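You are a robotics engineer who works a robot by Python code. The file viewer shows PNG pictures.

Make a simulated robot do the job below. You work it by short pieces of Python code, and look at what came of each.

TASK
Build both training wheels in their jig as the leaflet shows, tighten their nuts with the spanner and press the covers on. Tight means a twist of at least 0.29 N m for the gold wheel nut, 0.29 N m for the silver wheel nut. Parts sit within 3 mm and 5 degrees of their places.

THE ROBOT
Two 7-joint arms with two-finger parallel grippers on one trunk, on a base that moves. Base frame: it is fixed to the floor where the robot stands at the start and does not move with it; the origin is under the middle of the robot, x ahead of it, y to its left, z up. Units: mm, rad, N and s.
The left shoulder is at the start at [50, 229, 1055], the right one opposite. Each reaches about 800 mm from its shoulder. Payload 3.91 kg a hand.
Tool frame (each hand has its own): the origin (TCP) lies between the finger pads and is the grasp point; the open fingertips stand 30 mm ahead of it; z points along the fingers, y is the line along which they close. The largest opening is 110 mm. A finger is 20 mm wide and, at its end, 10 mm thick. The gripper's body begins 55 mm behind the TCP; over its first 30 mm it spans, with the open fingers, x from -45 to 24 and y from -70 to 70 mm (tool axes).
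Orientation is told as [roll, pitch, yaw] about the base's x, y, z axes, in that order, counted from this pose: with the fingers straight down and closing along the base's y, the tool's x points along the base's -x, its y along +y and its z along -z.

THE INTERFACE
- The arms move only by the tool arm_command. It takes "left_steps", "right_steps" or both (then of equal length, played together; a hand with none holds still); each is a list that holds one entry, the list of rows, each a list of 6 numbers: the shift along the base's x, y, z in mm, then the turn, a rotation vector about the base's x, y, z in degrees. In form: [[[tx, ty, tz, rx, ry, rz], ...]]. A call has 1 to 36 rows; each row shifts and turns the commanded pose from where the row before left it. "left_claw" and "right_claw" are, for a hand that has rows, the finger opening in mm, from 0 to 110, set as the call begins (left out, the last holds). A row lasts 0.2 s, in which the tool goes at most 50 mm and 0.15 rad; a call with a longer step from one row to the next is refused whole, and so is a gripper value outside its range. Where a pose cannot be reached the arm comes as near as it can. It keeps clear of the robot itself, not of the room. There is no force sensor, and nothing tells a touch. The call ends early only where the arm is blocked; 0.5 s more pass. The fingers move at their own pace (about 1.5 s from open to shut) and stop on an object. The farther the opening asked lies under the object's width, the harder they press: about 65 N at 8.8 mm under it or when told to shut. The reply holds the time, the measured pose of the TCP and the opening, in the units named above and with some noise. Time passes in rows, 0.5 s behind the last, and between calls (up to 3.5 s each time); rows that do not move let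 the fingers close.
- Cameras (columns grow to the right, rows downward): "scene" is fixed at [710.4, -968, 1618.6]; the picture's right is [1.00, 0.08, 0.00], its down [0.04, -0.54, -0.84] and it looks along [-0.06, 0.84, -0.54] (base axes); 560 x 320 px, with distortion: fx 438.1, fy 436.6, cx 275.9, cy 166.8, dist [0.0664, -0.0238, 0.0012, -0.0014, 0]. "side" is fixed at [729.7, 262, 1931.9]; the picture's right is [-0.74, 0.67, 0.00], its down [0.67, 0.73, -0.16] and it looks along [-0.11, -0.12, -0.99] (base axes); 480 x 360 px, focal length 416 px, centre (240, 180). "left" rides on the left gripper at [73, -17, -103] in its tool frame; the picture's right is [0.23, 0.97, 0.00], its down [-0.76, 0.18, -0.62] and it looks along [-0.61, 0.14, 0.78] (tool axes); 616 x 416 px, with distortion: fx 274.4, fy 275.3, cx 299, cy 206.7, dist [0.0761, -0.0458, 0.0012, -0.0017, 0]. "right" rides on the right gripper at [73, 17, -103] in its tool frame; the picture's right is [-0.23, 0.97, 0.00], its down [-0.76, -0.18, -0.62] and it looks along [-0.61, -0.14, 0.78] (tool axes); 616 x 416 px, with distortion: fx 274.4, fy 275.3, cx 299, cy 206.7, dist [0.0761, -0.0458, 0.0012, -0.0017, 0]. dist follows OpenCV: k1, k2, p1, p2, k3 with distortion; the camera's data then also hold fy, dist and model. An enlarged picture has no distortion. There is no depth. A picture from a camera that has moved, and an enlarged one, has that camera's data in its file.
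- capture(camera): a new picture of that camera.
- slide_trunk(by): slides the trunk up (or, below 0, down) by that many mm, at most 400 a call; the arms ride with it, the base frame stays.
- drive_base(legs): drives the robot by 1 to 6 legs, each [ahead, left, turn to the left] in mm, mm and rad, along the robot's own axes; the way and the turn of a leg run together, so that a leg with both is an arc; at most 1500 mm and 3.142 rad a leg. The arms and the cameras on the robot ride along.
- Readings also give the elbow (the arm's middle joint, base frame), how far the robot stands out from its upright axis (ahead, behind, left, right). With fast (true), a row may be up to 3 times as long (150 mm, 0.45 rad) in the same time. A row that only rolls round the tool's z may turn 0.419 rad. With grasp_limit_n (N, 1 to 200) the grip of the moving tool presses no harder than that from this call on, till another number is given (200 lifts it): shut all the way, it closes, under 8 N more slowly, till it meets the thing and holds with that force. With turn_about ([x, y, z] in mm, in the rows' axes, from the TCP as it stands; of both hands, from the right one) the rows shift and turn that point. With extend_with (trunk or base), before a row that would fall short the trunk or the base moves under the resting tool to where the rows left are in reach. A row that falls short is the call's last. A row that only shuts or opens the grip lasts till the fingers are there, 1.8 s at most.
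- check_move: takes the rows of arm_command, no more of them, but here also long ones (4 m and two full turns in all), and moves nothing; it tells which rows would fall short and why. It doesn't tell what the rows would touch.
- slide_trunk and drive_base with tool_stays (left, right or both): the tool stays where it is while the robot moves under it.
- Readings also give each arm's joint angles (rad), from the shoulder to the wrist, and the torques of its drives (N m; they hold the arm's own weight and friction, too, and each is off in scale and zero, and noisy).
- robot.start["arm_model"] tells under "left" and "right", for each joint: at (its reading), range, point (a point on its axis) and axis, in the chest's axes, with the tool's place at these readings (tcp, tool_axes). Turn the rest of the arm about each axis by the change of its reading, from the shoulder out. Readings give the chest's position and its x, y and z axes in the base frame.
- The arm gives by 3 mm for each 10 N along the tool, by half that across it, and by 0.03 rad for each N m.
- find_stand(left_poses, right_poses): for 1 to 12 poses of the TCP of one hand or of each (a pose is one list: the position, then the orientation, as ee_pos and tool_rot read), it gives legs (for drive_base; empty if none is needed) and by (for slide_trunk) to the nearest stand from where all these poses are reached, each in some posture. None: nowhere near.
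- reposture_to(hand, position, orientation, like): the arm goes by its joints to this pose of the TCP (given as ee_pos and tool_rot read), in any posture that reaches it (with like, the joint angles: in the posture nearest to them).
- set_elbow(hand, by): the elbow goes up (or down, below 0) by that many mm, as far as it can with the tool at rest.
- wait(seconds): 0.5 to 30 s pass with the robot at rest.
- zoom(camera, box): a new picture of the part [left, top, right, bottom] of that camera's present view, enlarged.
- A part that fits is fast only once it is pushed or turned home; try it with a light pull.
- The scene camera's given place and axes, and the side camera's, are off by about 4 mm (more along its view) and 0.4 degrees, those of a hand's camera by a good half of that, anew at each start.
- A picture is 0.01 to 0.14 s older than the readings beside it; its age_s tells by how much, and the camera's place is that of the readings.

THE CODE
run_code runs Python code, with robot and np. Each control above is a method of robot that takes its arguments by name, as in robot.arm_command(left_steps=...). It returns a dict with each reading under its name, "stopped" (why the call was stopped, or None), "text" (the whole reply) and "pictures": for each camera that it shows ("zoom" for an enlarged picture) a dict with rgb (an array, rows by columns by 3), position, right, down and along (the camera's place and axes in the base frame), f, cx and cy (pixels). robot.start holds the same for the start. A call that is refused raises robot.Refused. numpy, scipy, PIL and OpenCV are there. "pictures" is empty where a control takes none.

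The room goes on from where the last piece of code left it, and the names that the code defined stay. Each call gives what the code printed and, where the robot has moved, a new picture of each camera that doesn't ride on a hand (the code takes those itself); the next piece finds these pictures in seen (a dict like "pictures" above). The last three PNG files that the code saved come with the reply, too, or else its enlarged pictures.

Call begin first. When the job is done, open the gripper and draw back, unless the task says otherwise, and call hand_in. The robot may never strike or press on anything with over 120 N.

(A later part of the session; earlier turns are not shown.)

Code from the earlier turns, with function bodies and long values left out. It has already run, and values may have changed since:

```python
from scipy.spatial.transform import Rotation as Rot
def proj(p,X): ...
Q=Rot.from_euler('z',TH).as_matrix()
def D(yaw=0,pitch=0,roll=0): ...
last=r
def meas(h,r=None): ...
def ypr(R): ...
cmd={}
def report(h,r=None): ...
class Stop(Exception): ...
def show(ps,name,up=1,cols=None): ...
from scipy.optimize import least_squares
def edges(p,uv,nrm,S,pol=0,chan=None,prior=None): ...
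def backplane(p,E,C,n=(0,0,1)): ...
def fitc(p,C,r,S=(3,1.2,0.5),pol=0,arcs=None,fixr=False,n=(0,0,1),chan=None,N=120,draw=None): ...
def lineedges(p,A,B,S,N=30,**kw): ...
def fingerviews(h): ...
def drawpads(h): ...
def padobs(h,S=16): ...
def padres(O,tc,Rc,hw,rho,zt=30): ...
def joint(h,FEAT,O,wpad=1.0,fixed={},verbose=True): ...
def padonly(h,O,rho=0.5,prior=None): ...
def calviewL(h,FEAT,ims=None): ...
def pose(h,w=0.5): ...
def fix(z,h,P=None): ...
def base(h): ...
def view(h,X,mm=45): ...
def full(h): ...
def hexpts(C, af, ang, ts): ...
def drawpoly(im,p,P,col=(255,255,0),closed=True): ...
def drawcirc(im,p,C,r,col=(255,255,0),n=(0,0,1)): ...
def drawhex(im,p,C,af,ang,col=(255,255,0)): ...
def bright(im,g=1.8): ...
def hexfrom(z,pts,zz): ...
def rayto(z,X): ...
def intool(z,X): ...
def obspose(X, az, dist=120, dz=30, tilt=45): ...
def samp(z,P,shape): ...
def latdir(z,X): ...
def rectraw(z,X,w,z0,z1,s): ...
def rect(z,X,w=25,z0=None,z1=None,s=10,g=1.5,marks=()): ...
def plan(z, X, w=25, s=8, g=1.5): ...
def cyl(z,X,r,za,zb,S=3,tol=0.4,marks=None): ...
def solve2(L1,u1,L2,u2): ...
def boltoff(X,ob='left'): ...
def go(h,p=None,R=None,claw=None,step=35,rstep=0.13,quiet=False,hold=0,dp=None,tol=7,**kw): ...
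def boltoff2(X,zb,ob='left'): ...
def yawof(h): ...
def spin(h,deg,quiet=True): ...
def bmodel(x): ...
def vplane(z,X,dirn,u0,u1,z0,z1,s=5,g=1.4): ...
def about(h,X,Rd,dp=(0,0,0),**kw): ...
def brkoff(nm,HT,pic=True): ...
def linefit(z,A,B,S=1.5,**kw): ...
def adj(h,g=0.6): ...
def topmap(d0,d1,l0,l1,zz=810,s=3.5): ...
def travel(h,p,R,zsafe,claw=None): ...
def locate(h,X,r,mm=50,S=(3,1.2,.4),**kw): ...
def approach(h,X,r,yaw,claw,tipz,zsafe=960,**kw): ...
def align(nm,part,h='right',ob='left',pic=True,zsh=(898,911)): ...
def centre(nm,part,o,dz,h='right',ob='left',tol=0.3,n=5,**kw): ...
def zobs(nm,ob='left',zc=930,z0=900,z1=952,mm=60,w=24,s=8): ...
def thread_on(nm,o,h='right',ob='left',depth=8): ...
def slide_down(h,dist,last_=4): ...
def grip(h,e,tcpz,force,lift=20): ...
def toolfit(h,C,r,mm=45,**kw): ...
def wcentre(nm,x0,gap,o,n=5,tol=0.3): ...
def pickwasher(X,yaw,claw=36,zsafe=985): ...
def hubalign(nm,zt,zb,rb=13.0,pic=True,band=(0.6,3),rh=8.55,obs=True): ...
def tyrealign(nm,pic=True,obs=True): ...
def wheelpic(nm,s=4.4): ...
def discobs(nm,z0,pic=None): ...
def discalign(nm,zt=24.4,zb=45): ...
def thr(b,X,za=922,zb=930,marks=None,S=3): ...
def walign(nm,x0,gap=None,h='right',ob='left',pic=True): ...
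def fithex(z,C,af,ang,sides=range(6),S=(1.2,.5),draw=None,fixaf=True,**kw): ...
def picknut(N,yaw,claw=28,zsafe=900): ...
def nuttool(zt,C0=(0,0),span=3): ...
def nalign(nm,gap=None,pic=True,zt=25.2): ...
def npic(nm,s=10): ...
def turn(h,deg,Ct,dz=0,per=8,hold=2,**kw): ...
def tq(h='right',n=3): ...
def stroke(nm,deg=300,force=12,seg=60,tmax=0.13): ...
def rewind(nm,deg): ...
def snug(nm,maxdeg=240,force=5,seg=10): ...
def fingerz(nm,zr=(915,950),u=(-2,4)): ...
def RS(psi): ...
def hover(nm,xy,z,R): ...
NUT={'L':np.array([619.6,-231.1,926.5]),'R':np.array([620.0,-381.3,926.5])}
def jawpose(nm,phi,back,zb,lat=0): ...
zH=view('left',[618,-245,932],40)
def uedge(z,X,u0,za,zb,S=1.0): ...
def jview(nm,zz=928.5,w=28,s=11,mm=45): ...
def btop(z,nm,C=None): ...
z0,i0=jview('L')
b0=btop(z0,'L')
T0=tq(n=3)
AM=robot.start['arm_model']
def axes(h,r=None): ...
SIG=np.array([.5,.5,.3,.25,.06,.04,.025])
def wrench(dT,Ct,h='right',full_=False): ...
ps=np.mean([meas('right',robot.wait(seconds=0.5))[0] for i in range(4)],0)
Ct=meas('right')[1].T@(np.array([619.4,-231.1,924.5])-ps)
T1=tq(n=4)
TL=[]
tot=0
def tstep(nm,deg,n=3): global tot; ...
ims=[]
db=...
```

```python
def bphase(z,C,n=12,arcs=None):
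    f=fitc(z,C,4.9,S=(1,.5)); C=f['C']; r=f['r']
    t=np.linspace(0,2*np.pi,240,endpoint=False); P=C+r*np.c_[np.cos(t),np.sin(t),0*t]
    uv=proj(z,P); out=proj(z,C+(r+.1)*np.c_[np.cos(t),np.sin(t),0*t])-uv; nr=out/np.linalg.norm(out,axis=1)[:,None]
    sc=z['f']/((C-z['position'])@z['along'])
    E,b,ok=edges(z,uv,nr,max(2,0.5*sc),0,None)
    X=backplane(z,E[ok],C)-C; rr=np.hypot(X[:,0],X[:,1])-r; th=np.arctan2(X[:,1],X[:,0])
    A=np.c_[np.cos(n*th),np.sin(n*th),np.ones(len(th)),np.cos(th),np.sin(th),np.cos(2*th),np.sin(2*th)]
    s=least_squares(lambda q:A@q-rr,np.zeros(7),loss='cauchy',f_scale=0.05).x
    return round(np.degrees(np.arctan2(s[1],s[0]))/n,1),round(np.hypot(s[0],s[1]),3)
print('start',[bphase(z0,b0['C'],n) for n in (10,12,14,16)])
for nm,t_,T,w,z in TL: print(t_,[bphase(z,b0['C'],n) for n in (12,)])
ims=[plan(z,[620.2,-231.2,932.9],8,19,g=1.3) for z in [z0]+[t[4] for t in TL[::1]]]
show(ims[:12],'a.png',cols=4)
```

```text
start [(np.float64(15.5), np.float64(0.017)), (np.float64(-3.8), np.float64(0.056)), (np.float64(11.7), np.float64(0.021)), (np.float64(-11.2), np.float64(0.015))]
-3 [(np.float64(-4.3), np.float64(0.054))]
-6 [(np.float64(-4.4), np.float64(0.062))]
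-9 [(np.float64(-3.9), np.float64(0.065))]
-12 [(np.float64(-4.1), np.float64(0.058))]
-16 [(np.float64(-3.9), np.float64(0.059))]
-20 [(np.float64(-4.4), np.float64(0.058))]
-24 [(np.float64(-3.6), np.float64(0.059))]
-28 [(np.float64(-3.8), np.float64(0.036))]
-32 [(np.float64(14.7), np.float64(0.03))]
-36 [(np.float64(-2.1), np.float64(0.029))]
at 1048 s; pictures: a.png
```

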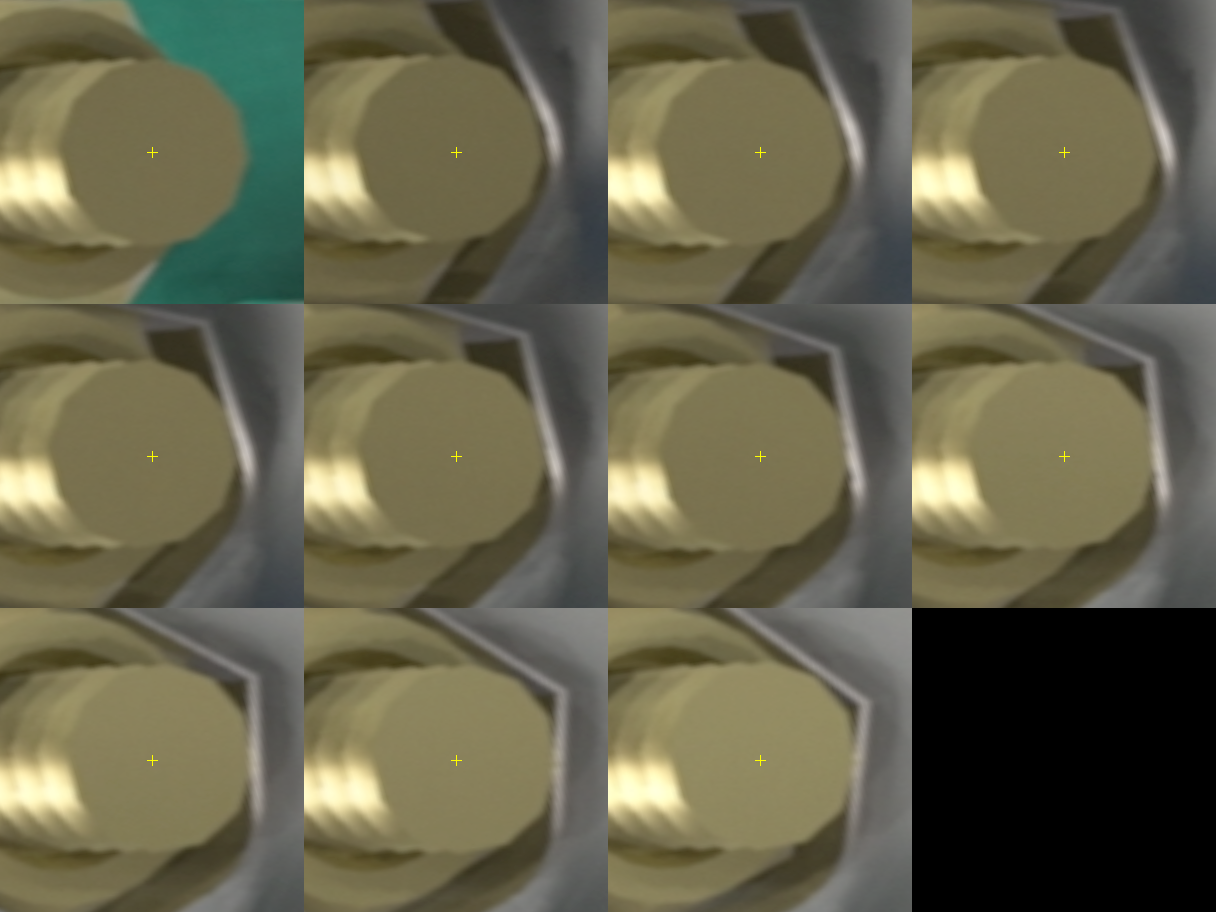

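```python
def ease(w,db,g=0.12):
    global Ct
    e=-g*np.r_[w[:2],0]; n=np.linalg.norm(e)
    if n>0.5: e*=0.5/n
    if n>0.12: go('right',dp=e,quiet=True)
ims=[]
for k in range(6):
    ease(w,db)
    w,db,i,t7=tstep('L',-4); ims.append(i)
    if t7>0.45 or -w[3]>0.4 or np.linalg.norm(db)>1.2: break
show(ims[-2:],'a.png')
```

```text
tot -40.0 yaw -146.02 dq567 [-0.1  -0.04  0.12] F [ 0.7   0.59 -1.4 ] Mz -0.122 bolt [0.41 0.21] w 16.9
tot -44.0 yaw -149.91 dq567 [-0.21  0.12  0.15] F [ 0.67 -0.57  0.54] Mz -0.071 bolt [0.23 0.42] w 16.9
tot -48.0 yaw -154.04 dq567 [-0.32 -0.02  0.11] F [ 1.57  0.55 -1.04] Mz -0.079 bolt [0.22 0.75] w 16.9
tot -52.0 yaw -158.22 dq567 [-0.08  0.18  0.14] F [ 0.5  -0.66 -0.68] Mz -0.064 bolt [-0.02 -0.31] w 16.9
tot -56.0 yaw -162.00 dq567 [-0.03  0.25  0.18] F [-0.01 -1.18  0.37] Mz -0.081 bolt [0.01 0.07] w 16.9
tot -60.0 yaw -166.01 dq567 [-0.06 -0.04  0.1 ] F [ 0.5   0.41 -1.2 ] Mz -0.110 bolt [0.06 0.23] w 16.9
at 1061 s; pictures: scene, side, a.png
```

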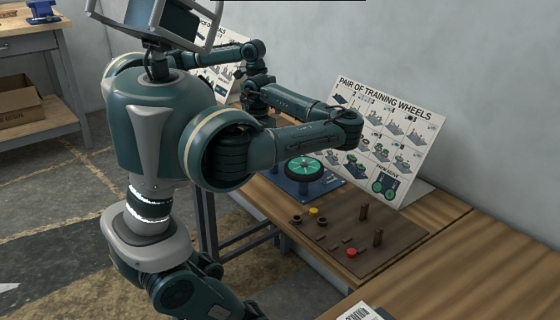

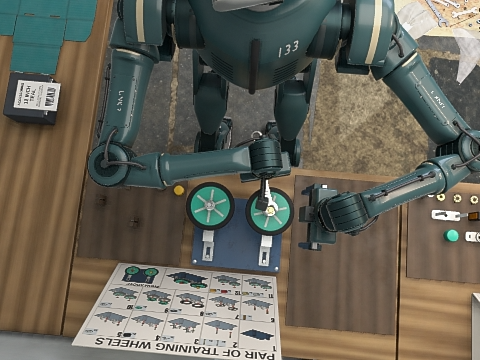

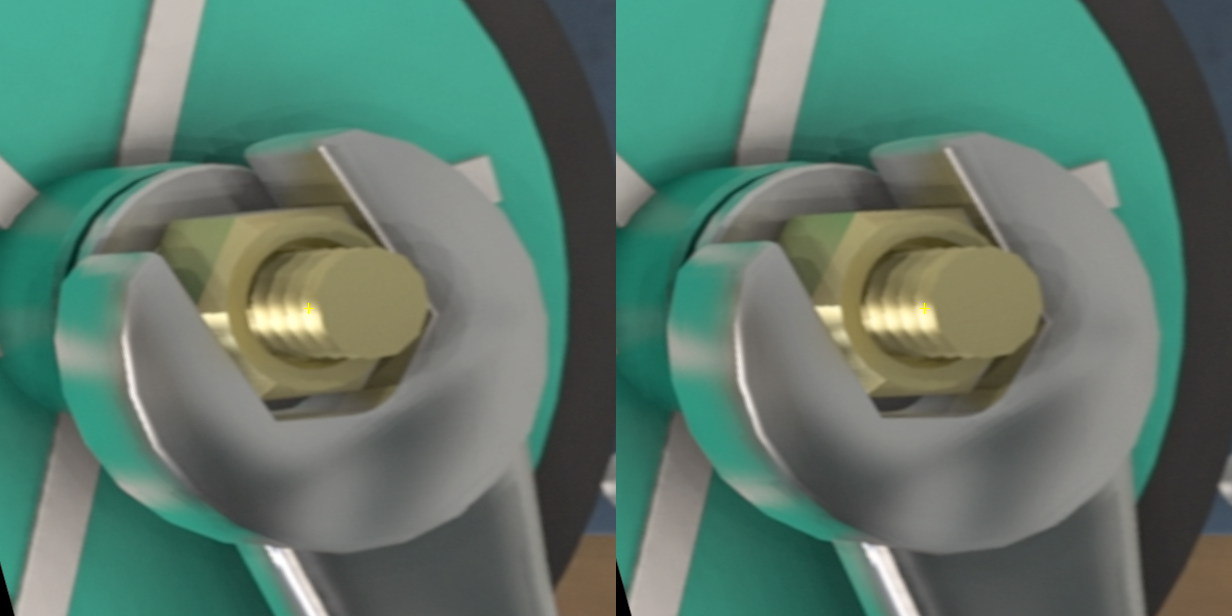

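```python
go('left',[636.5,-100,975],D(-90,-35),step=20,quiet=True)
go('left',[636.5,-118,930],D(-90,-45),step=15,hold=2,quiet=True)
zH2=view('left',[618,-235,926],40)
X=np.array([620.7,-231.1,925])
show([rect(zH,X,20,910,940,s=16,g=1.3),rect(zH2,X,20,910,940,s=16,g=1.3)],'a.png')
zP=view('left',[620,-231,868],45)
show([rect(zP,[620.3,-231.1,868],30,850,890,s=14,g=1.6),full('left')],'b.png')
```

```text
at 1064 s; pictures: scene, side, a.png, b.png
```

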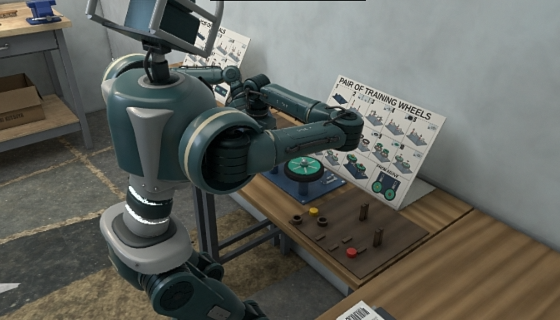

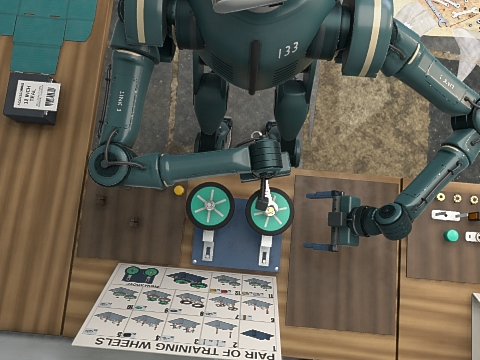

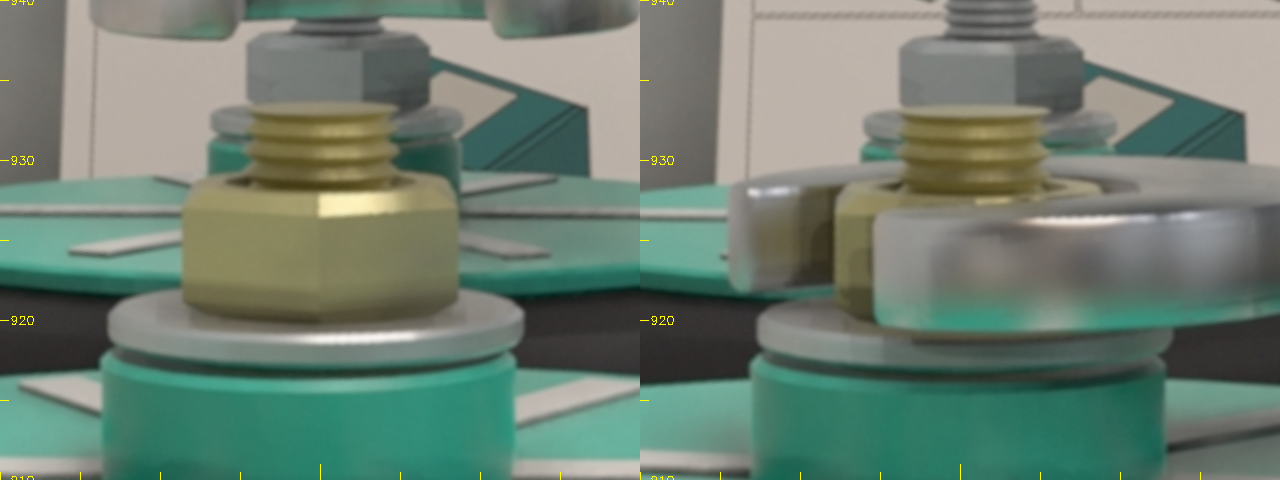

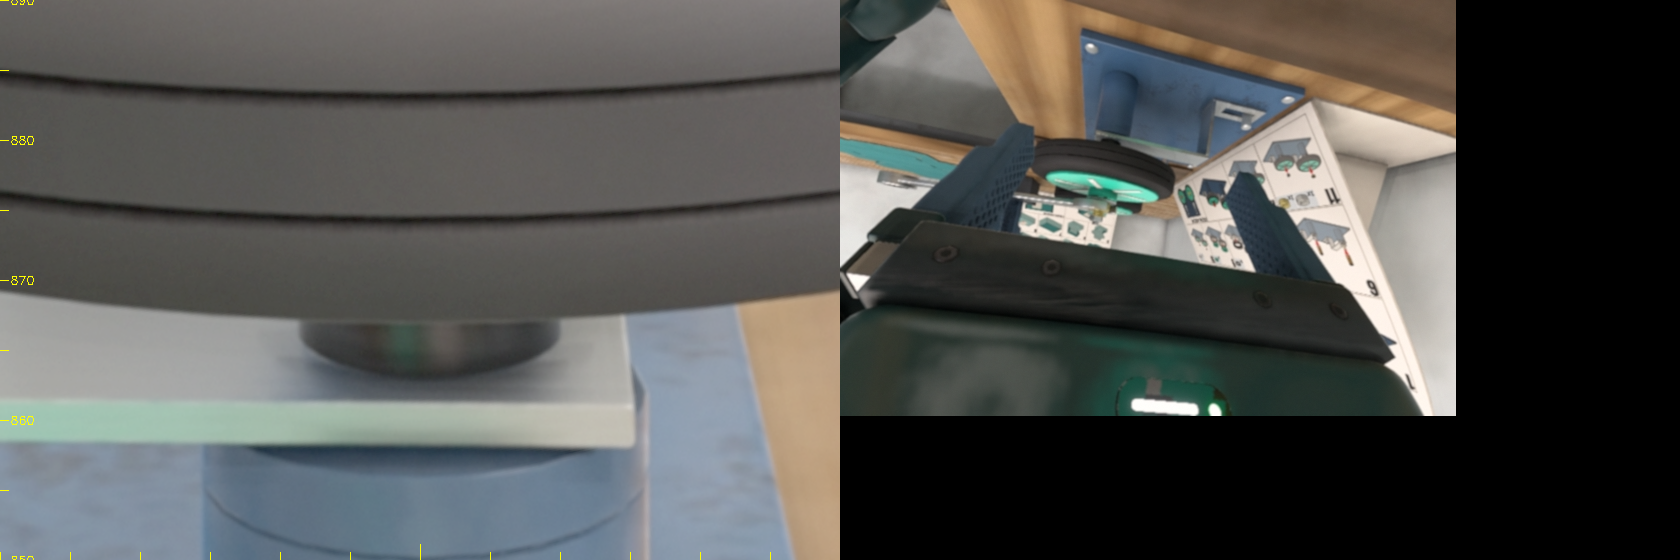

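```python
def uv_(phi): u=np.array([np.cos(np.radians(phi)),np.sin(np.radians(phi)),0]); return u,np.array([-u[1],u[0],0])
def jphi(): return yawof('right')+180+15.8
def lf(z,X,phi,a0,a1,lat,zz,S=1.0,at=0):
    u,v=uv_(phi); X=np.array([X[0],X[1],zz]); A=X+a0*u+lat*v; B=X+a1*u+lat*v
    o,an,rms=linefit(z,A,B,S=S); da=(an-phi+180)%360-180
    return lat+o+((a1-a0)/2)*np.tan(np.radians(da)),da,rms
def jmeas(nm,phi,back=30,draw=True):
    z=view('left',np.array([*NUT[nm][:2],926.])-12*uv_(phi)[0],45)
    b=btop(z,nm); X=b['C']; u,v=uv_(phi)
    s1=lf(z,X,phi,-3.5,3.5,8.5,927); s2=lf(z,X,phi,-3.5,3.5,-8.5,927); c=lf(z,X,phi,11,15,0,927,S=1.3)
    j1=lf(z,X,phi,-back-3,-back+9,8.65,921.8,S=1.6); j2=lf(z,X,phi,-back-3,-back+9,-8.65,921.8,S=1.6)
    mid=(s1[0]+s2[0])/2; jm=(j1[0]+j2[0])/2
    print('bolt',X,'r',round(b['r'],2),'sides',np.array(s1),np.array(s2),'corner',np.array(c),'\n jaw',np.array(j1),np.array(j2))
    out=dict(b=b,mid=mid,nutang=phi+np.degrees((c[0]-mid)/9.9),jawang=phi+(j1[1]+j2[1])/2,lat=jm-mid,z=z)
    print({k:round(out[k],2) for k in ('mid','nutang','jawang','lat')},'jphi',round(jphi(),2))
    return out,plan(z,np.array([X[0],X[1],927.5])-10*u,28,11,g=1.3)
def elev(nm='L'):
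    go('left',[636.5,-110,965],D(-90,-35),step=20,quiet=True)
    go('left',[637.5,-150,1000],D(-90,-12),step=15,hold=2,quiet=True)
def off_nut(nm,back=28.5):
    turn('right',1.7,Ct,per=1,hold=1)
    u,v=uv_(jphi()); ims=[]
    for d_ in (5,6,6,back-17):
        go('right',dp=-d_*u,step=2,hold=1,quiet=True)
        z,i=jview(nm); b=btop(z,nm,b0['C']); ims.append(i); print('out',(b['C']-b0['C'])[:2],b['inl'])
    return ims
elev()
z,i=jview('L'); b0=btop(z,'L'); print(b0)
ims=off_nut('L')
show([i,ims[0],ims[1],ims[3]],'a.png')
```

```text
{'C': array([ 619.27, -231.78,  932.9 ]), 'r': 4.8893784705676, 'inl': np.float64(0.83), 'rms': 0.055}
out [-0.    0.52] 0.75
out [-0.04  0.38] 0.73
out [-0.08  0.55] 0.79
out [-0.06  1.46] 0.49
at 1071 s; pictures: scene, side, a.png
```

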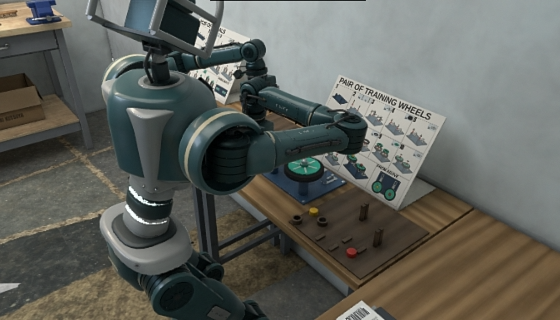

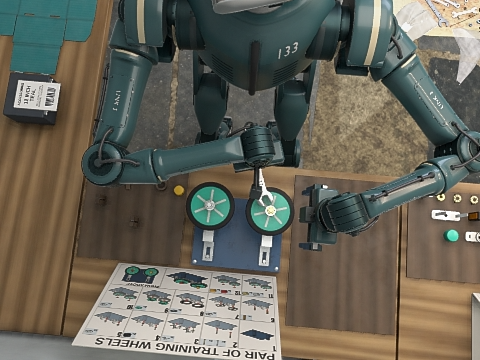

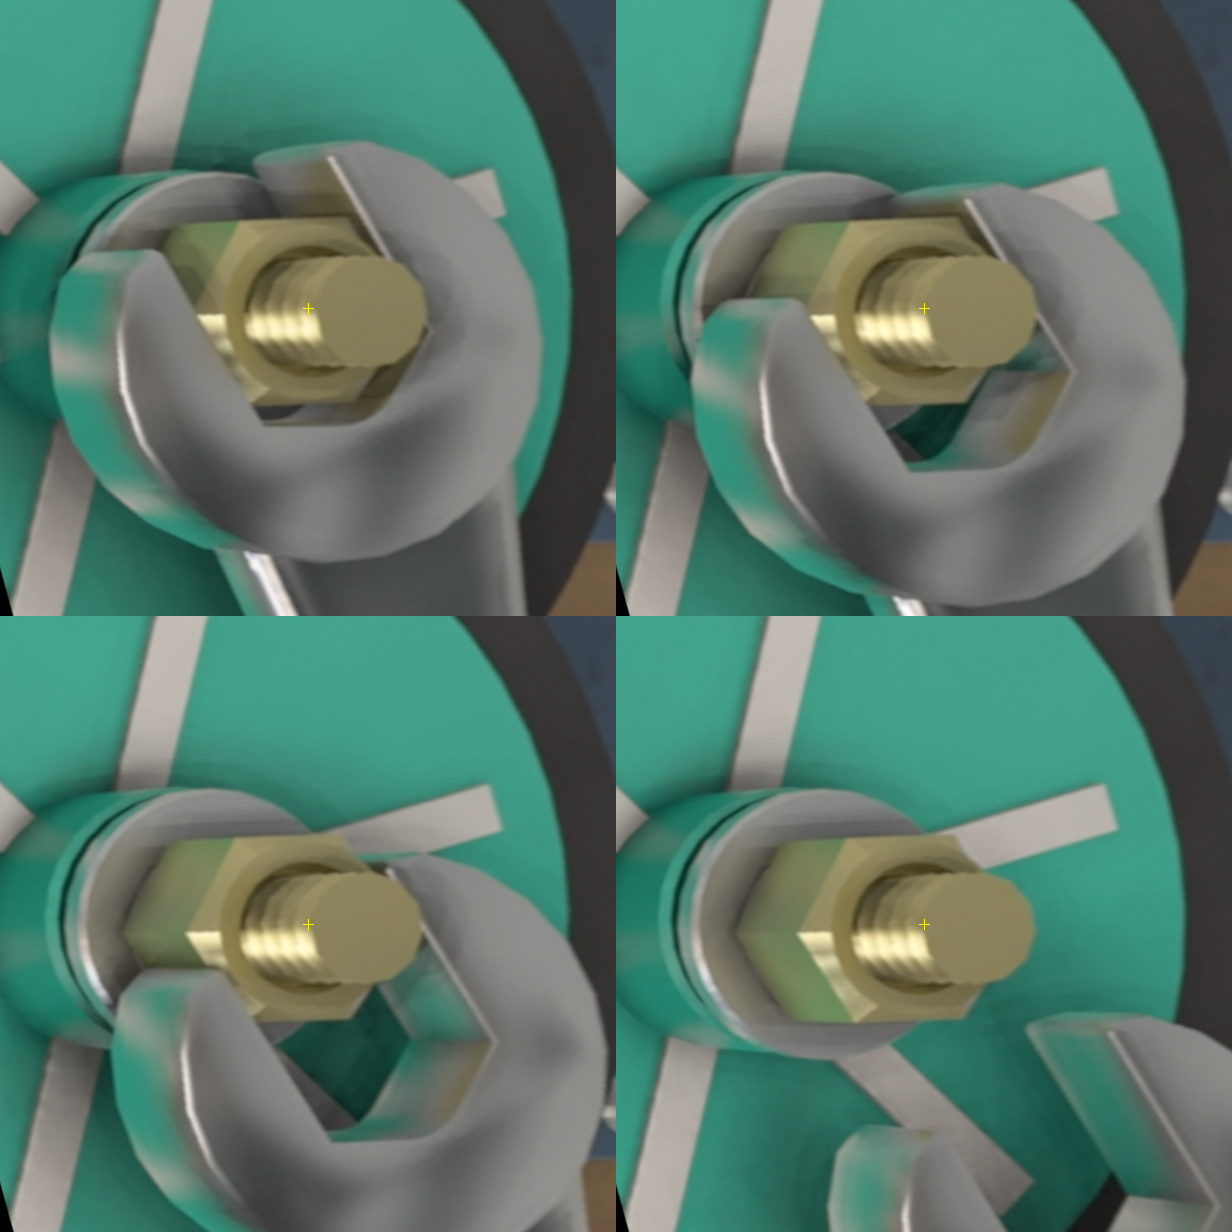

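```python
def btop(z,nm,C=None):
    C=np.array([*NUT[nm][:2],932.9]) if C is None else np.array(C,float); best=None
    for o in ([0,0,0],[0,-.8,0],[0,.8,0],[.8,0,0],[-.8,0,0]):
        f=fitc(z,C+o,4.9,S=(1.2,.6,.4),fixr=True)
        if f and (best is None or f['inl']>best['inl']): best=f
    return best
def ctb(back): # nut axis in the tool frame when the jaw is drawn back
    return Ct+cmd['right'][1].T@(back*uv_(jphi())[0])
turn('right',92.5-jphi(),ctb(28.5),per=6,hold=2); report('right')
o,i=jmeas('L',92.5,29.5); show([i],'a.png')
```

```text
right t=1073.8 pos [ 604.7  -346.42  952.3 ] ypr [-103.73   -0.29   -1.78] err [-0.43 -0.11 -0.9 ] rerr [-0.19 -0.18 -0.43] w 16.9 q [1.482, 0.436, -1.487, 1.897, -1.602, 1.639, 0.131] 
bolt [ 619.24 -231.04  932.9 ] r 4.9 sides [ 8.5  -0.49  0.01] [-8.53  0.12  0.01] corner [-0.17 -2.5   0.01] 
 jaw [ 8.15 -0.31  0.  ] [-8.99 -0.58  0.49]
{'mid': np.float64(-0.02), 'nutang': np.float64(91.63), 'jawang': np.float64(92.06), 'lat': np.float64(-0.41)} jphi 92.5
at 1074 s; pictures: scene, side, a.png
```

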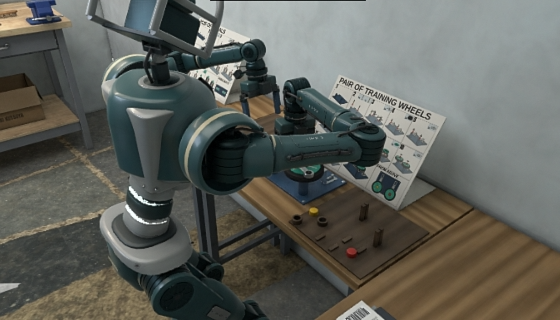

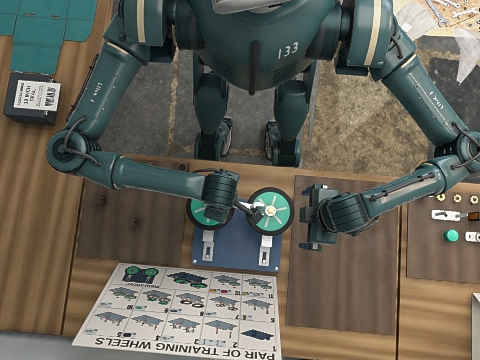

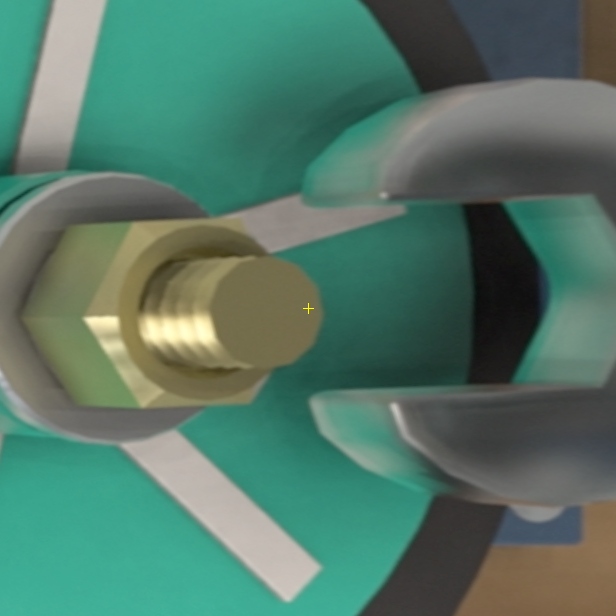

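```python
def jlat(z,X,phi,back):
    j1=lf(z,X,phi,-back-3,-back+6,8.65,921.8,S=0.9); j2=lf(z,X,phi,-back-3,-back+6,-8.65,921.8,S=0.9); return np.array(j1),np.array(j2)
def on_nut(nm,phi,dist,steps=(3,3,4,4,4,4)):
    u,v=uv_(phi); ims=[]; done=0; TT=tq(n=2)
    for d_ in list(steps)+[99]:
        d_=min(d_,dist-done)
        if d_<0.05: break
        go('right',dp=d_*u,step=1.5,hold=1,quiet=True); done+=d_
        z,i=jview(nm); b=btop(z,nm,b0['C']); ims.append(i); e=b['C']-b0['C']; w=wrench(tq(n=2)-TT,Ct)
        print('in',done,e[:2],b['inl'],w)
        if np.linalg.norm(e)>0.9 or np.linalg.norm(w[:2])>3.5: print('HALT'); break
    return ims,done
b0=o['b']; u,v=uv_(92.1)
go('right',dp=0.6*v+[0,0,0.4]+8*u,step=2,hold=2,quiet=True); report('right')
z,i=jview('L'); b=btop(z,'L',b0['C']); print(b['C'],jlat(z,b['C'],92.1,21.5)); show([i],'a.png')
```

```text
right t=1075.5 pos [ 605.14 -338.4   952.9 ] ypr [-103.73   -0.29   -1.78] err [ 0.9  -0.07 -0.7 ] rerr [-0.19 -0.18 -0.43] w 16.9 q [1.482, 0.41, -1.487, 1.88, -1.602, 1.641, 0.141] 
[ 619.25 -230.94  932.9 ] (array([ 7.87, -0.26,  0.  ]), array([-9.35, -1.93,  0.03]))
at 1076 s; pictures: scene, side, a.png
```

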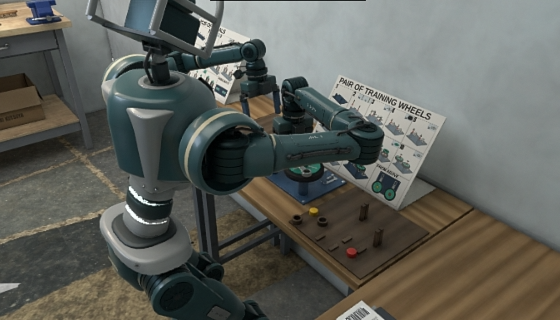

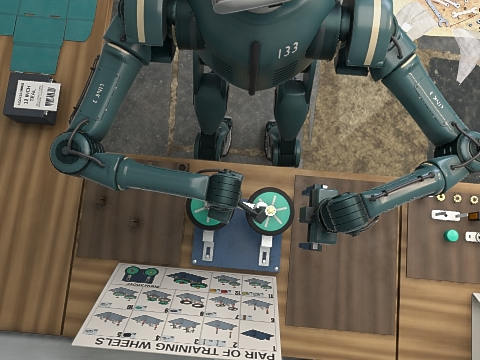

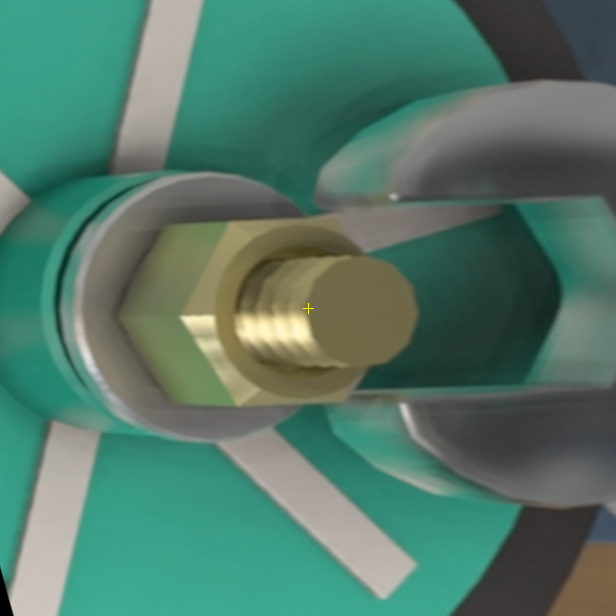

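```python
def jcentre(nm,phi,back,tol=0.2,n=5):
    u,v=uv_(phi)
    for k in range(n):
        z,i=jview(nm); b=btop(z,nm,b0['C']); j1,j2=jlat(z,b['C'],phi,back)
        c=[(j1[0]-8.58,j1[2]),(j2[0]+8.58,j2[2])]; good=[a for a,r_ in c if r_<0.06]; e=np.mean(good) if good else np.nan
        print('lat',round(e,2),j1,j2)
        if not abs(e)>tol: break
        go('right',dp=-e*v,hold=1,quiet=True)
    return e,i
e,i=jcentre('L',92.1,21.5)
ims=[i]
if abs(e)<0.3:
    im_,done=on_nut('L',92.1,19.5); ims+=im_
show([ims[0],ims[-1]],'a.png')
```

```text
lat -0.74 [ 7.87 -0.25  0.  ] [-9.35 -1.9   0.01]
lat 0.26 [ 9.06 -0.22  0.  ] [-8.54  0.22  0.01]
lat 0.09 [ 8.91 -0.16  0.  ] [-8.73  0.39  0.01]
in 3 [0.01 0.07] 0.89 [ 0.14 -0.26  0.46  0.01]
in 6 [-0.01  0.09] 0.92 [ 0.25 -0.04  0.28  0.  ]
in 10 [-0.02  0.03] 0.92 [ 0.25 -0.24  0.49 -0.02]
in 14 [-0.02  0.04] 0.91 [ 0.04 -0.25  0.38  0.05]
in 18 [-0.08  0.03] 0.92 [0.12 0.02 0.43 0.06]
in 19.5 [-0.   -0.01] 0.92 [ 0.11 -0.17  0.35  0.05]
at 1085 s; pictures: scene, side, a.png
```

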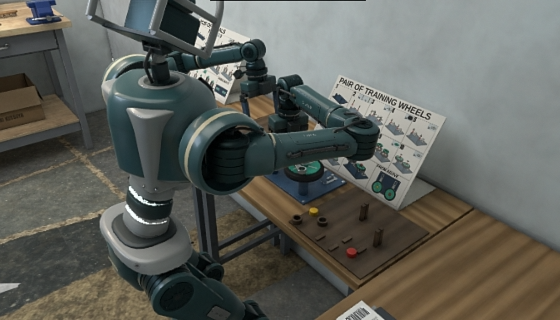

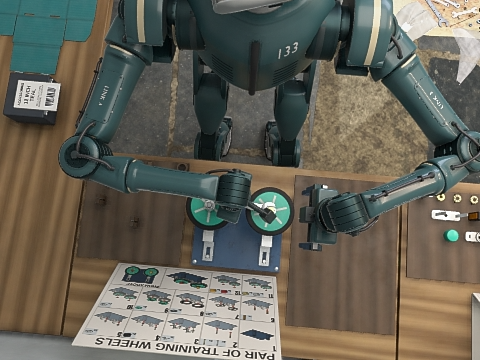

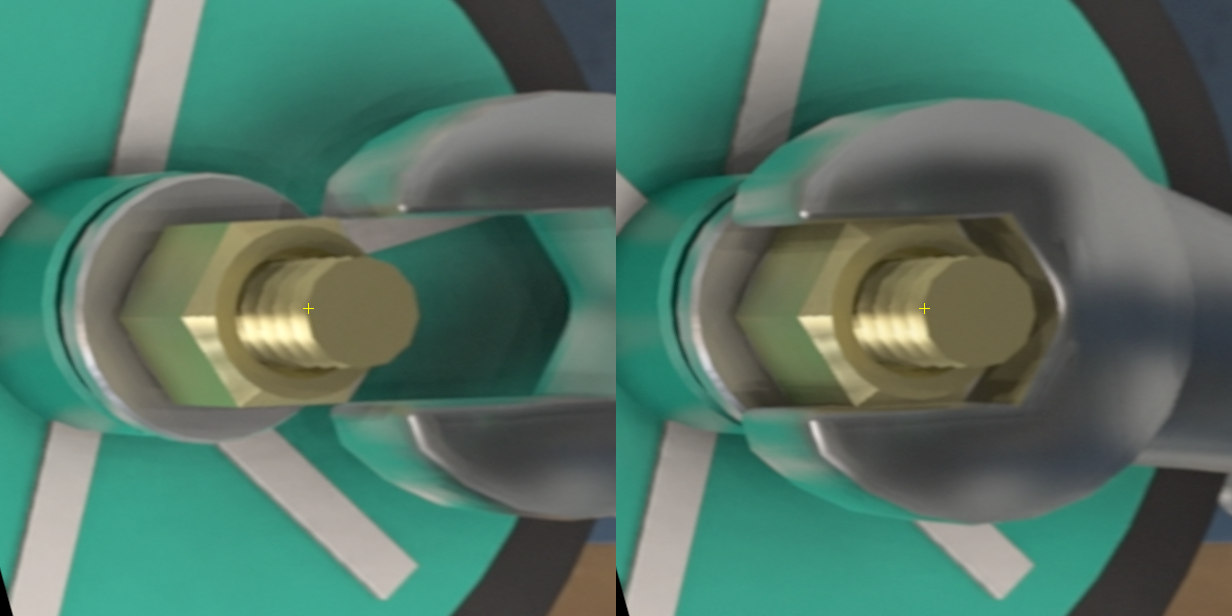

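```python
go('right',dp=1.3*uv_(92.1)[0],step=1.5,hold=1,quiet=True)
T1=tq(n=4); print(T1)
def stroke(nm,total,step=4,lim=0.4):
    global w,db
    w=np.zeros(4); db=np.zeros(3); ims=[]; d_=0
    while d_<total-0.01:
        ease(w,db); s=min(step if -w[3]<0.2 else 2,total-d_)
        w,db,i,t7=tstep(nm,-s); ims.append(i); d_+=s
        if t7>lim+0.25 or -w[3]>lim or np.linalg.norm(db)>1.3: break
    return ims,d_
ims,d_=stroke('L',62)
show(ims[-2:],'a.png')
```

```text
[12.43  0.89  6.66  0.53  0.09  0.01 -0.01]
tot -64.0 yaw -107.40 dq567 [ 0.45 -0.16 -0.06] F [-2.02  0.46  1.02] Mz -0.130 bolt [-0.11 -0.17] w 16.9
tot -68.0 yaw -111.47 dq567 [ 0.39 -0.04 -0.08] F [-1.88 -0.12  0.9 ] Mz -0.076 bolt [-0.14 -0.11] w 16.9
tot -72.0 yaw -115.25 dq567 [ 0.26 -0.29  0.01] F [-1.13  1.21  0.36] Mz -0.143 bolt [-0.02 -0.25] w 16.9
tot -76.0 yaw -119.09 dq567 [ 0.18 -0.11  0.06] F [-0.82  0.35  0.38] Mz -0.139 bolt [ 0.02 -0.17] w 16.9
tot -80.0 yaw -123.21 dq567 [-0.16 -0.01  0.18] F [0.65 0.   0.09] Mz -0.129 bolt [ 0.02 -0.45] w 16.9
tot -84.0 yaw -127.17 dq567 [-0.12 -0.07  0.15] F [ 0.73  0.94 -1.77] Mz -0.137 bolt [-0.03 -0.4 ] w 16.9
tot -88.0 yaw -131.24 dq567 [-0.09 -0.04  0.18] F [ 0.31  0.24 -0.07] Mz -0.172 bolt [-0.02 -0.65] w 16.9
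tot -92.0 yaw -135.48 dq567 [-0.14  0.04  0.19] F [ 1.    0.5  -2.11] Mz -0.145 bolt [-0.09 -0.86] w 16.9
tot -96.0 yaw -139.26 dq567 [0.07 0.07 0.16] F [-0.5  -0.49  0.45] Mz -0.157 bolt [-0.26 -0.84] w 16.9
tot -100.0 yaw -143.10 dq567 [-0.09  0.14  0.27] F [ 0.6  -0.23 -1.3 ] Mz -0.216 bolt [ 0.04 -1.04] w 16.9
tot -102.0 yaw -145.45 dq567 [-0.42  0.01  0.27] F [ 2.22  0.73 -2.24] Mz -0.190 bolt [-0.04 -1.11] w 16.9
tot -106.0 yaw -149.34 dq567 [0.06 0.   0.11] F [-0.62 -0.15  0.33] Mz -0.130 bolt [-0.3  -1.22] w 16.9
tot -110.0 yaw -153.41 dq567 [0.07 0.07 0.18] F [-0.11 -0.05 -1.54] Mz -0.175 bolt [-0.27 -1.16] w 16.9
tot -114.0 yaw -157.13 dq567 [-0.07  0.1   0.2 ] F [ 0.34 -0.32 -0.49] Mz -0.163 bolt [-0.16 -1.18] w 16.9
tot -118.0 yaw -161.09 dq567 [0.01 0.12 0.24] F [-0.18 -0.57  0.01] Mz -0.195 bolt [-0.17 -1.2 ] w 16.9
tot -122.0 yaw -165.16 dq567 [ 0.14 -0.14  0.17] F [-0.33  0.77 -1.91] Mz -0.235 bolt [-0.39 -0.92] w 16.9
at 1120 s; pictures: scene, side, a.png
```

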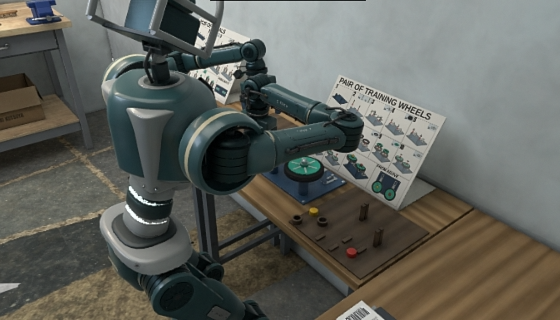

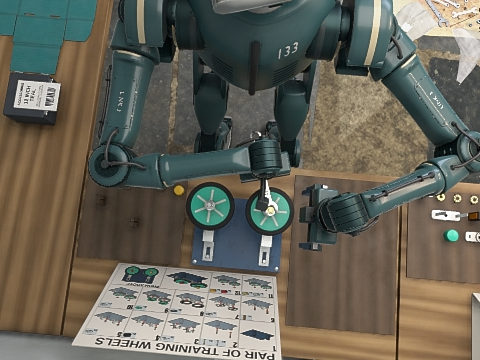

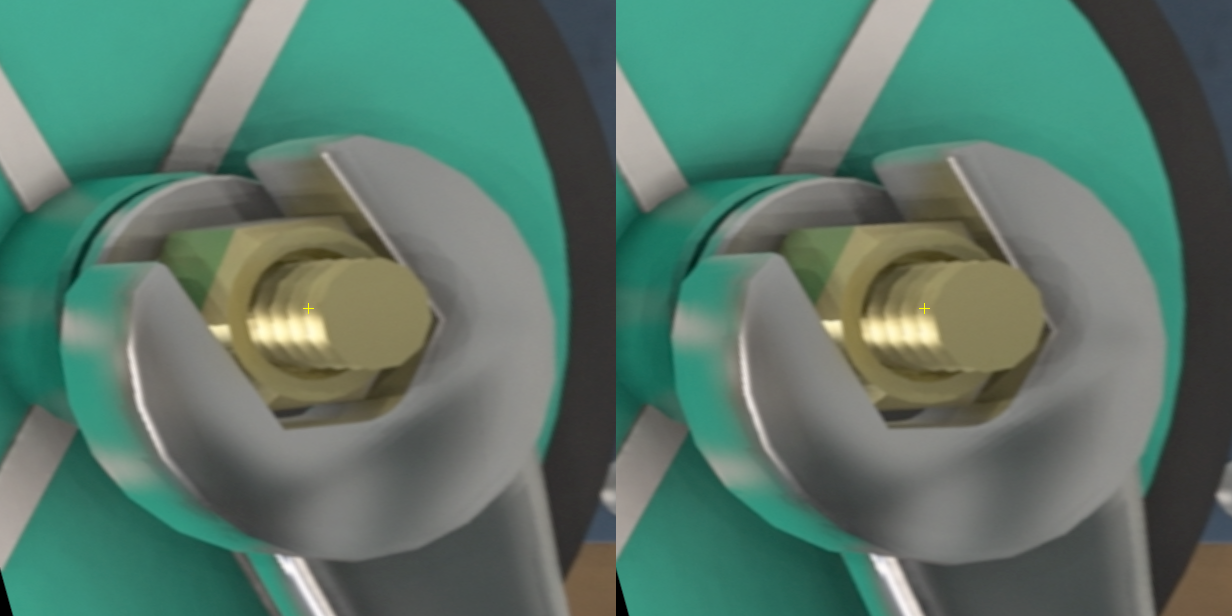

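```python
ims=off_nut('L'); Tfree=tq(n=4); print('free',Tfree, 'last loaded',wrench(TL[-1][2]-Tfree,Ct))
turn('right',92.5-jphi(),ctb(28.5),per=6,hold=2); report('right')
o,i=jmeas('L',92.5,29.5); show([ims[0],i],'a.png')
```

```text
out [-0.1  -1.05] 0.69
out [-0.16 -1.31] 0.74
out [-0.18 -0.89] 0.82
out [-0.07  0.04] 0.83
free [10.74  0.68  6.27  0.51 -0.03  0.01 -0.01] last loaded [-1.4   0.23  0.07 -0.23]
right t=1129.6 pos [ 605.23 -347.32  954.4 ] ypr [-103.28    0.11   -1.89] err [ 0.86 -0.83  0.8 ] rerr [ 0.23 -0.16  0.02] w 16.9 q [1.473, 0.44, -1.473, 1.897, -1.606, 1.644, 0.12] 
bolt [ 619.14 -230.95  932.9 ] r 4.9 sides [8.5  0.92 0.01] [-8.61  0.84  0.01] corner [ 0.09 -3.62  0.01] 
 jaw [ 8.38 -0.07  0.  ] [-8.87  0.15  0.01]
{'mid': np.float64(-0.06), 'nutang': np.float64(93.37), 'jawang': np.float64(92.54), 'lat': np.float64(-0.19)} jphi 92.5
at 1130 s; pictures: scene, side, a.png
```

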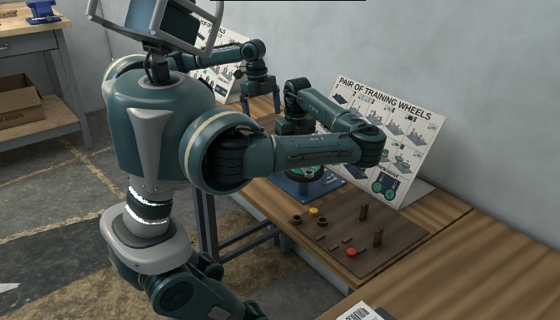

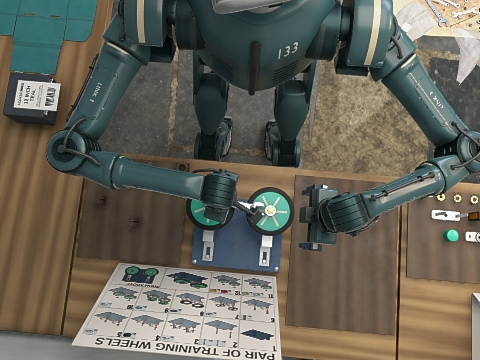

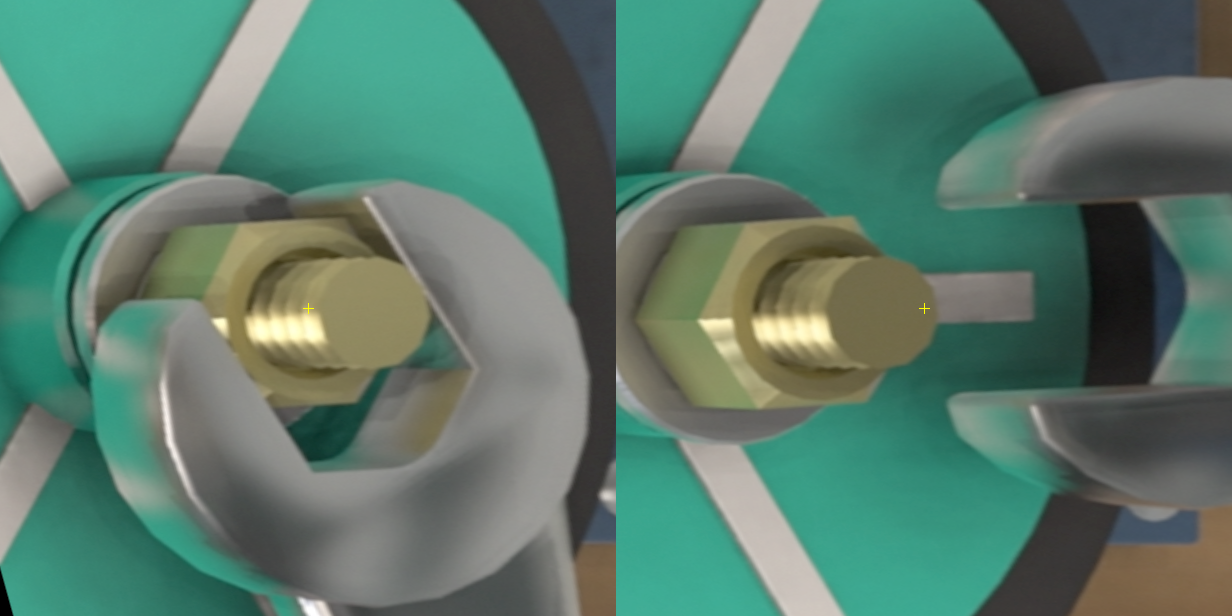

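```python
def engage(nm,o):
    global b0,T1
    b0=o['b']; ph=o['nutang']; da=ph-o['jawang']
    if abs(da)>0.35: turn('right',da,ctb(28.5),per=2,hold=1)
    u,v=uv_(ph)
    go('right',dp=-o['lat']*v+8*u,step=2,hold=2,quiet=True)
    e,i=jcentre(nm,ph,21.5)
    if not abs(e)<0.3: show([i],'a.png'); raise Stop('not centred')
    ims,done=on_nut(nm,ph,20.5)
    if done<20.4: show([i,ims[-1]],'a.png'); raise Stop('not on')
    T1=tq(n=4); print('T1',T1)
    return ims[-1]
i0=engage('L',o)
def stroke(nm,total,step=4,lim=0.4):
    global w,db
    w=np.zeros(4); db=np.zeros(3); ims=[]; d_=0; hi=0
    while d_<total-0.01:
        ww=w.copy(); ww[:2]+=2.0*db[:2]; ease(ww,db); s=min(step,total-d_)
        w,db,i,t7=tstep(nm,-s); ims.append(i); d_+=s
        hi=hi+1 if -w[3]>lim else 0
        if t7>lim+0.35 or hi>=2 or -w[3]>lim+0.15 or np.linalg.norm(db)>1.5: break
    return ims,d_
ims,d_=stroke('L',62,lim=0.45)
show([i0,ims[-1]],'a.png')
```

```text
lat 0.31 [ 8.89 -0.18  0.  ] [-8.7   0.56  0.31]
lat -0.24 [ 8.4  -0.18  0.  ] [-8.87 -0.09  0.01]
lat -0.41 [ 8.22 -0.21  0.  ] [-9.05 -0.29  0.01]
lat 0.25 [ 8.88 -0.15  0.  ] [-8.37 -0.24  0.03]
lat 0.24 [ 8.82 -0.07  0.  ] [-8.42 -0.19  0.19]
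in 3 [-0.07 -0.03] 0.92 [-0.09 -0.18 -0.02 -0.04]
in 6 [-0.07 -0.11] 0.92 [-0.32 -0.43  0.74 -0.03]
in 10 [-0.06 -0.11] 0.92 [ 0.12  0.05 -0.42  0.01]
in 14 [-0.05 -0.15] 0.92 [ 0.03 -0.03  0.02  0.03]
in 18 [-0.12 -0.07] 0.92 [-0.26 -0.21  0.03 -0.01]
in 20.5 [ 0.01 -0.12] 0.92 [ 0.21  0.24 -0.44  0.04]
T1 [12.37  0.94  6.59  0.51  0.03  0.01  0.01]
tot -126.0 yaw -106.54 dq567 [0.03 0.05 0.11] F [-0.01  0.42 -1.64] Mz -0.119 bolt [0.1  0.06] w 16.9
tot -130.0 yaw -110.27 dq567 [ 0.27 -0.01  0.11] F [-0.98  0.92 -2.13] Mz -0.209 bolt [0.04 0.2 ] w 16.9
tot -134.0 yaw -113.93 dq567 [0.31 0.06 0.11] F [-1.29  0.56 -2.07] Mz -0.230 bolt [ 0.04 -0.08] w 16.9
tot -138.0 yaw -117.89 dq567 [ 0.25 -0.    0.1 ] F [-1.04  0.35 -0.9 ] Mz -0.190 bolt [ 0.23 -0.02] w 16.9
tot -142.0 yaw -122.01 dq567 [ 0.08 -0.37  0.2 ] F [-0.19  2.02 -0.92] Mz -0.302 bolt [ 0.15 -0.06] w 16.9
tot -146.0 yaw -126.02 dq567 [ 0.26 -0.01  0.12] F [-1.16  0.14 -0.33] Mz -0.210 bolt [ 0.04 -0.16] w 16.9
tot -150.0 yaw -130.20 dq567 [ 0.16 -0.11  0.19] F [-0.51  0.93 -1.42] Mz -0.269 bolt [ 0.04 -0.3 ] w 16.9
tot -154.0 yaw -134.27 dq567 [ 0.19 -0.05  0.2 ] F [-0.69  0.54 -1.19] Mz -0.274 bolt [ 0.03 -0.37] w 16.9
tot -158.0 yaw -138.28 dq567 [0.13 0.18 0.36] F [-0.34 -0.51 -1.3 ] Mz -0.348 bolt [-0.01 -0.83] w 16.9
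tot -162.0 yaw -142.01 dq567 [-0.05 -0.05  0.59] F [ 0.05  0.45 -1.04] Mz -0.611 bolt [-0.07 -0.72] w 16.9
at 1166 s; pictures: scene, side, a.png
```

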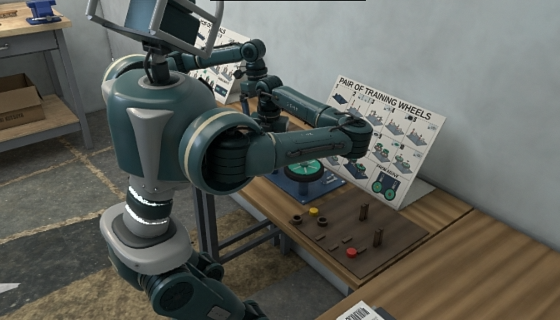

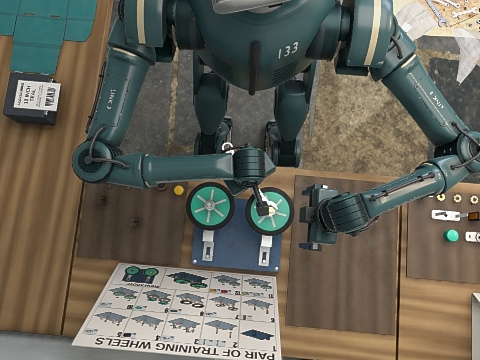

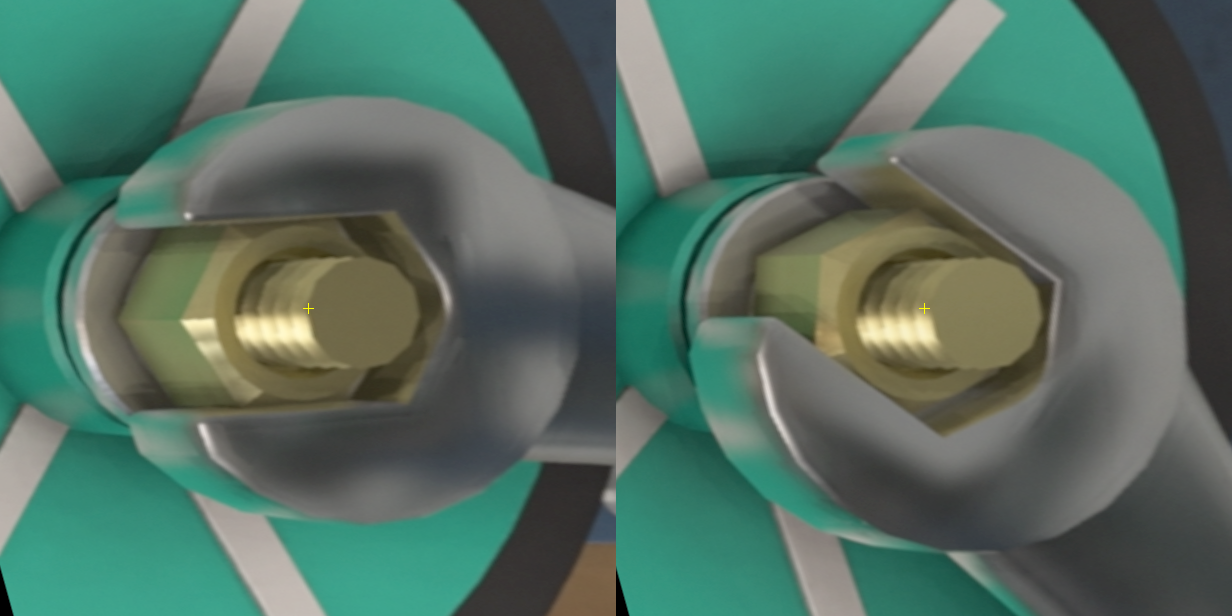

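```python
Tload=tq(n=6); print('loaded',wrench(Tload-T1,Ct),(Tload-T1)[4:])
zl,il=jview('L')
turn('right',2.5,Ct,per=1,hold=1); Ta=tq(n=3); print('back 2.5',wrench(Ta-T1,Ct),(Ta-T1)[4:])
za,ia=jview('L')
show([plan(TL[-3][4],[*NUT['L'][:2],928.5],28,11,g=1.3),plan(TL[-2][4],[*NUT['L'][:2],928.5],28,11,g=1.3),il,ia],'a.png')
```

```text
loaded [ 0.9  -0.19 -1.25 -0.38] [-0.18  0.13  0.45]
back 2.5 [ 2.23 -0.81 -2.06 -0.01] [-0.37  0.35  0.2 ]
at 1170 s; pictures: scene, side, a.png
```

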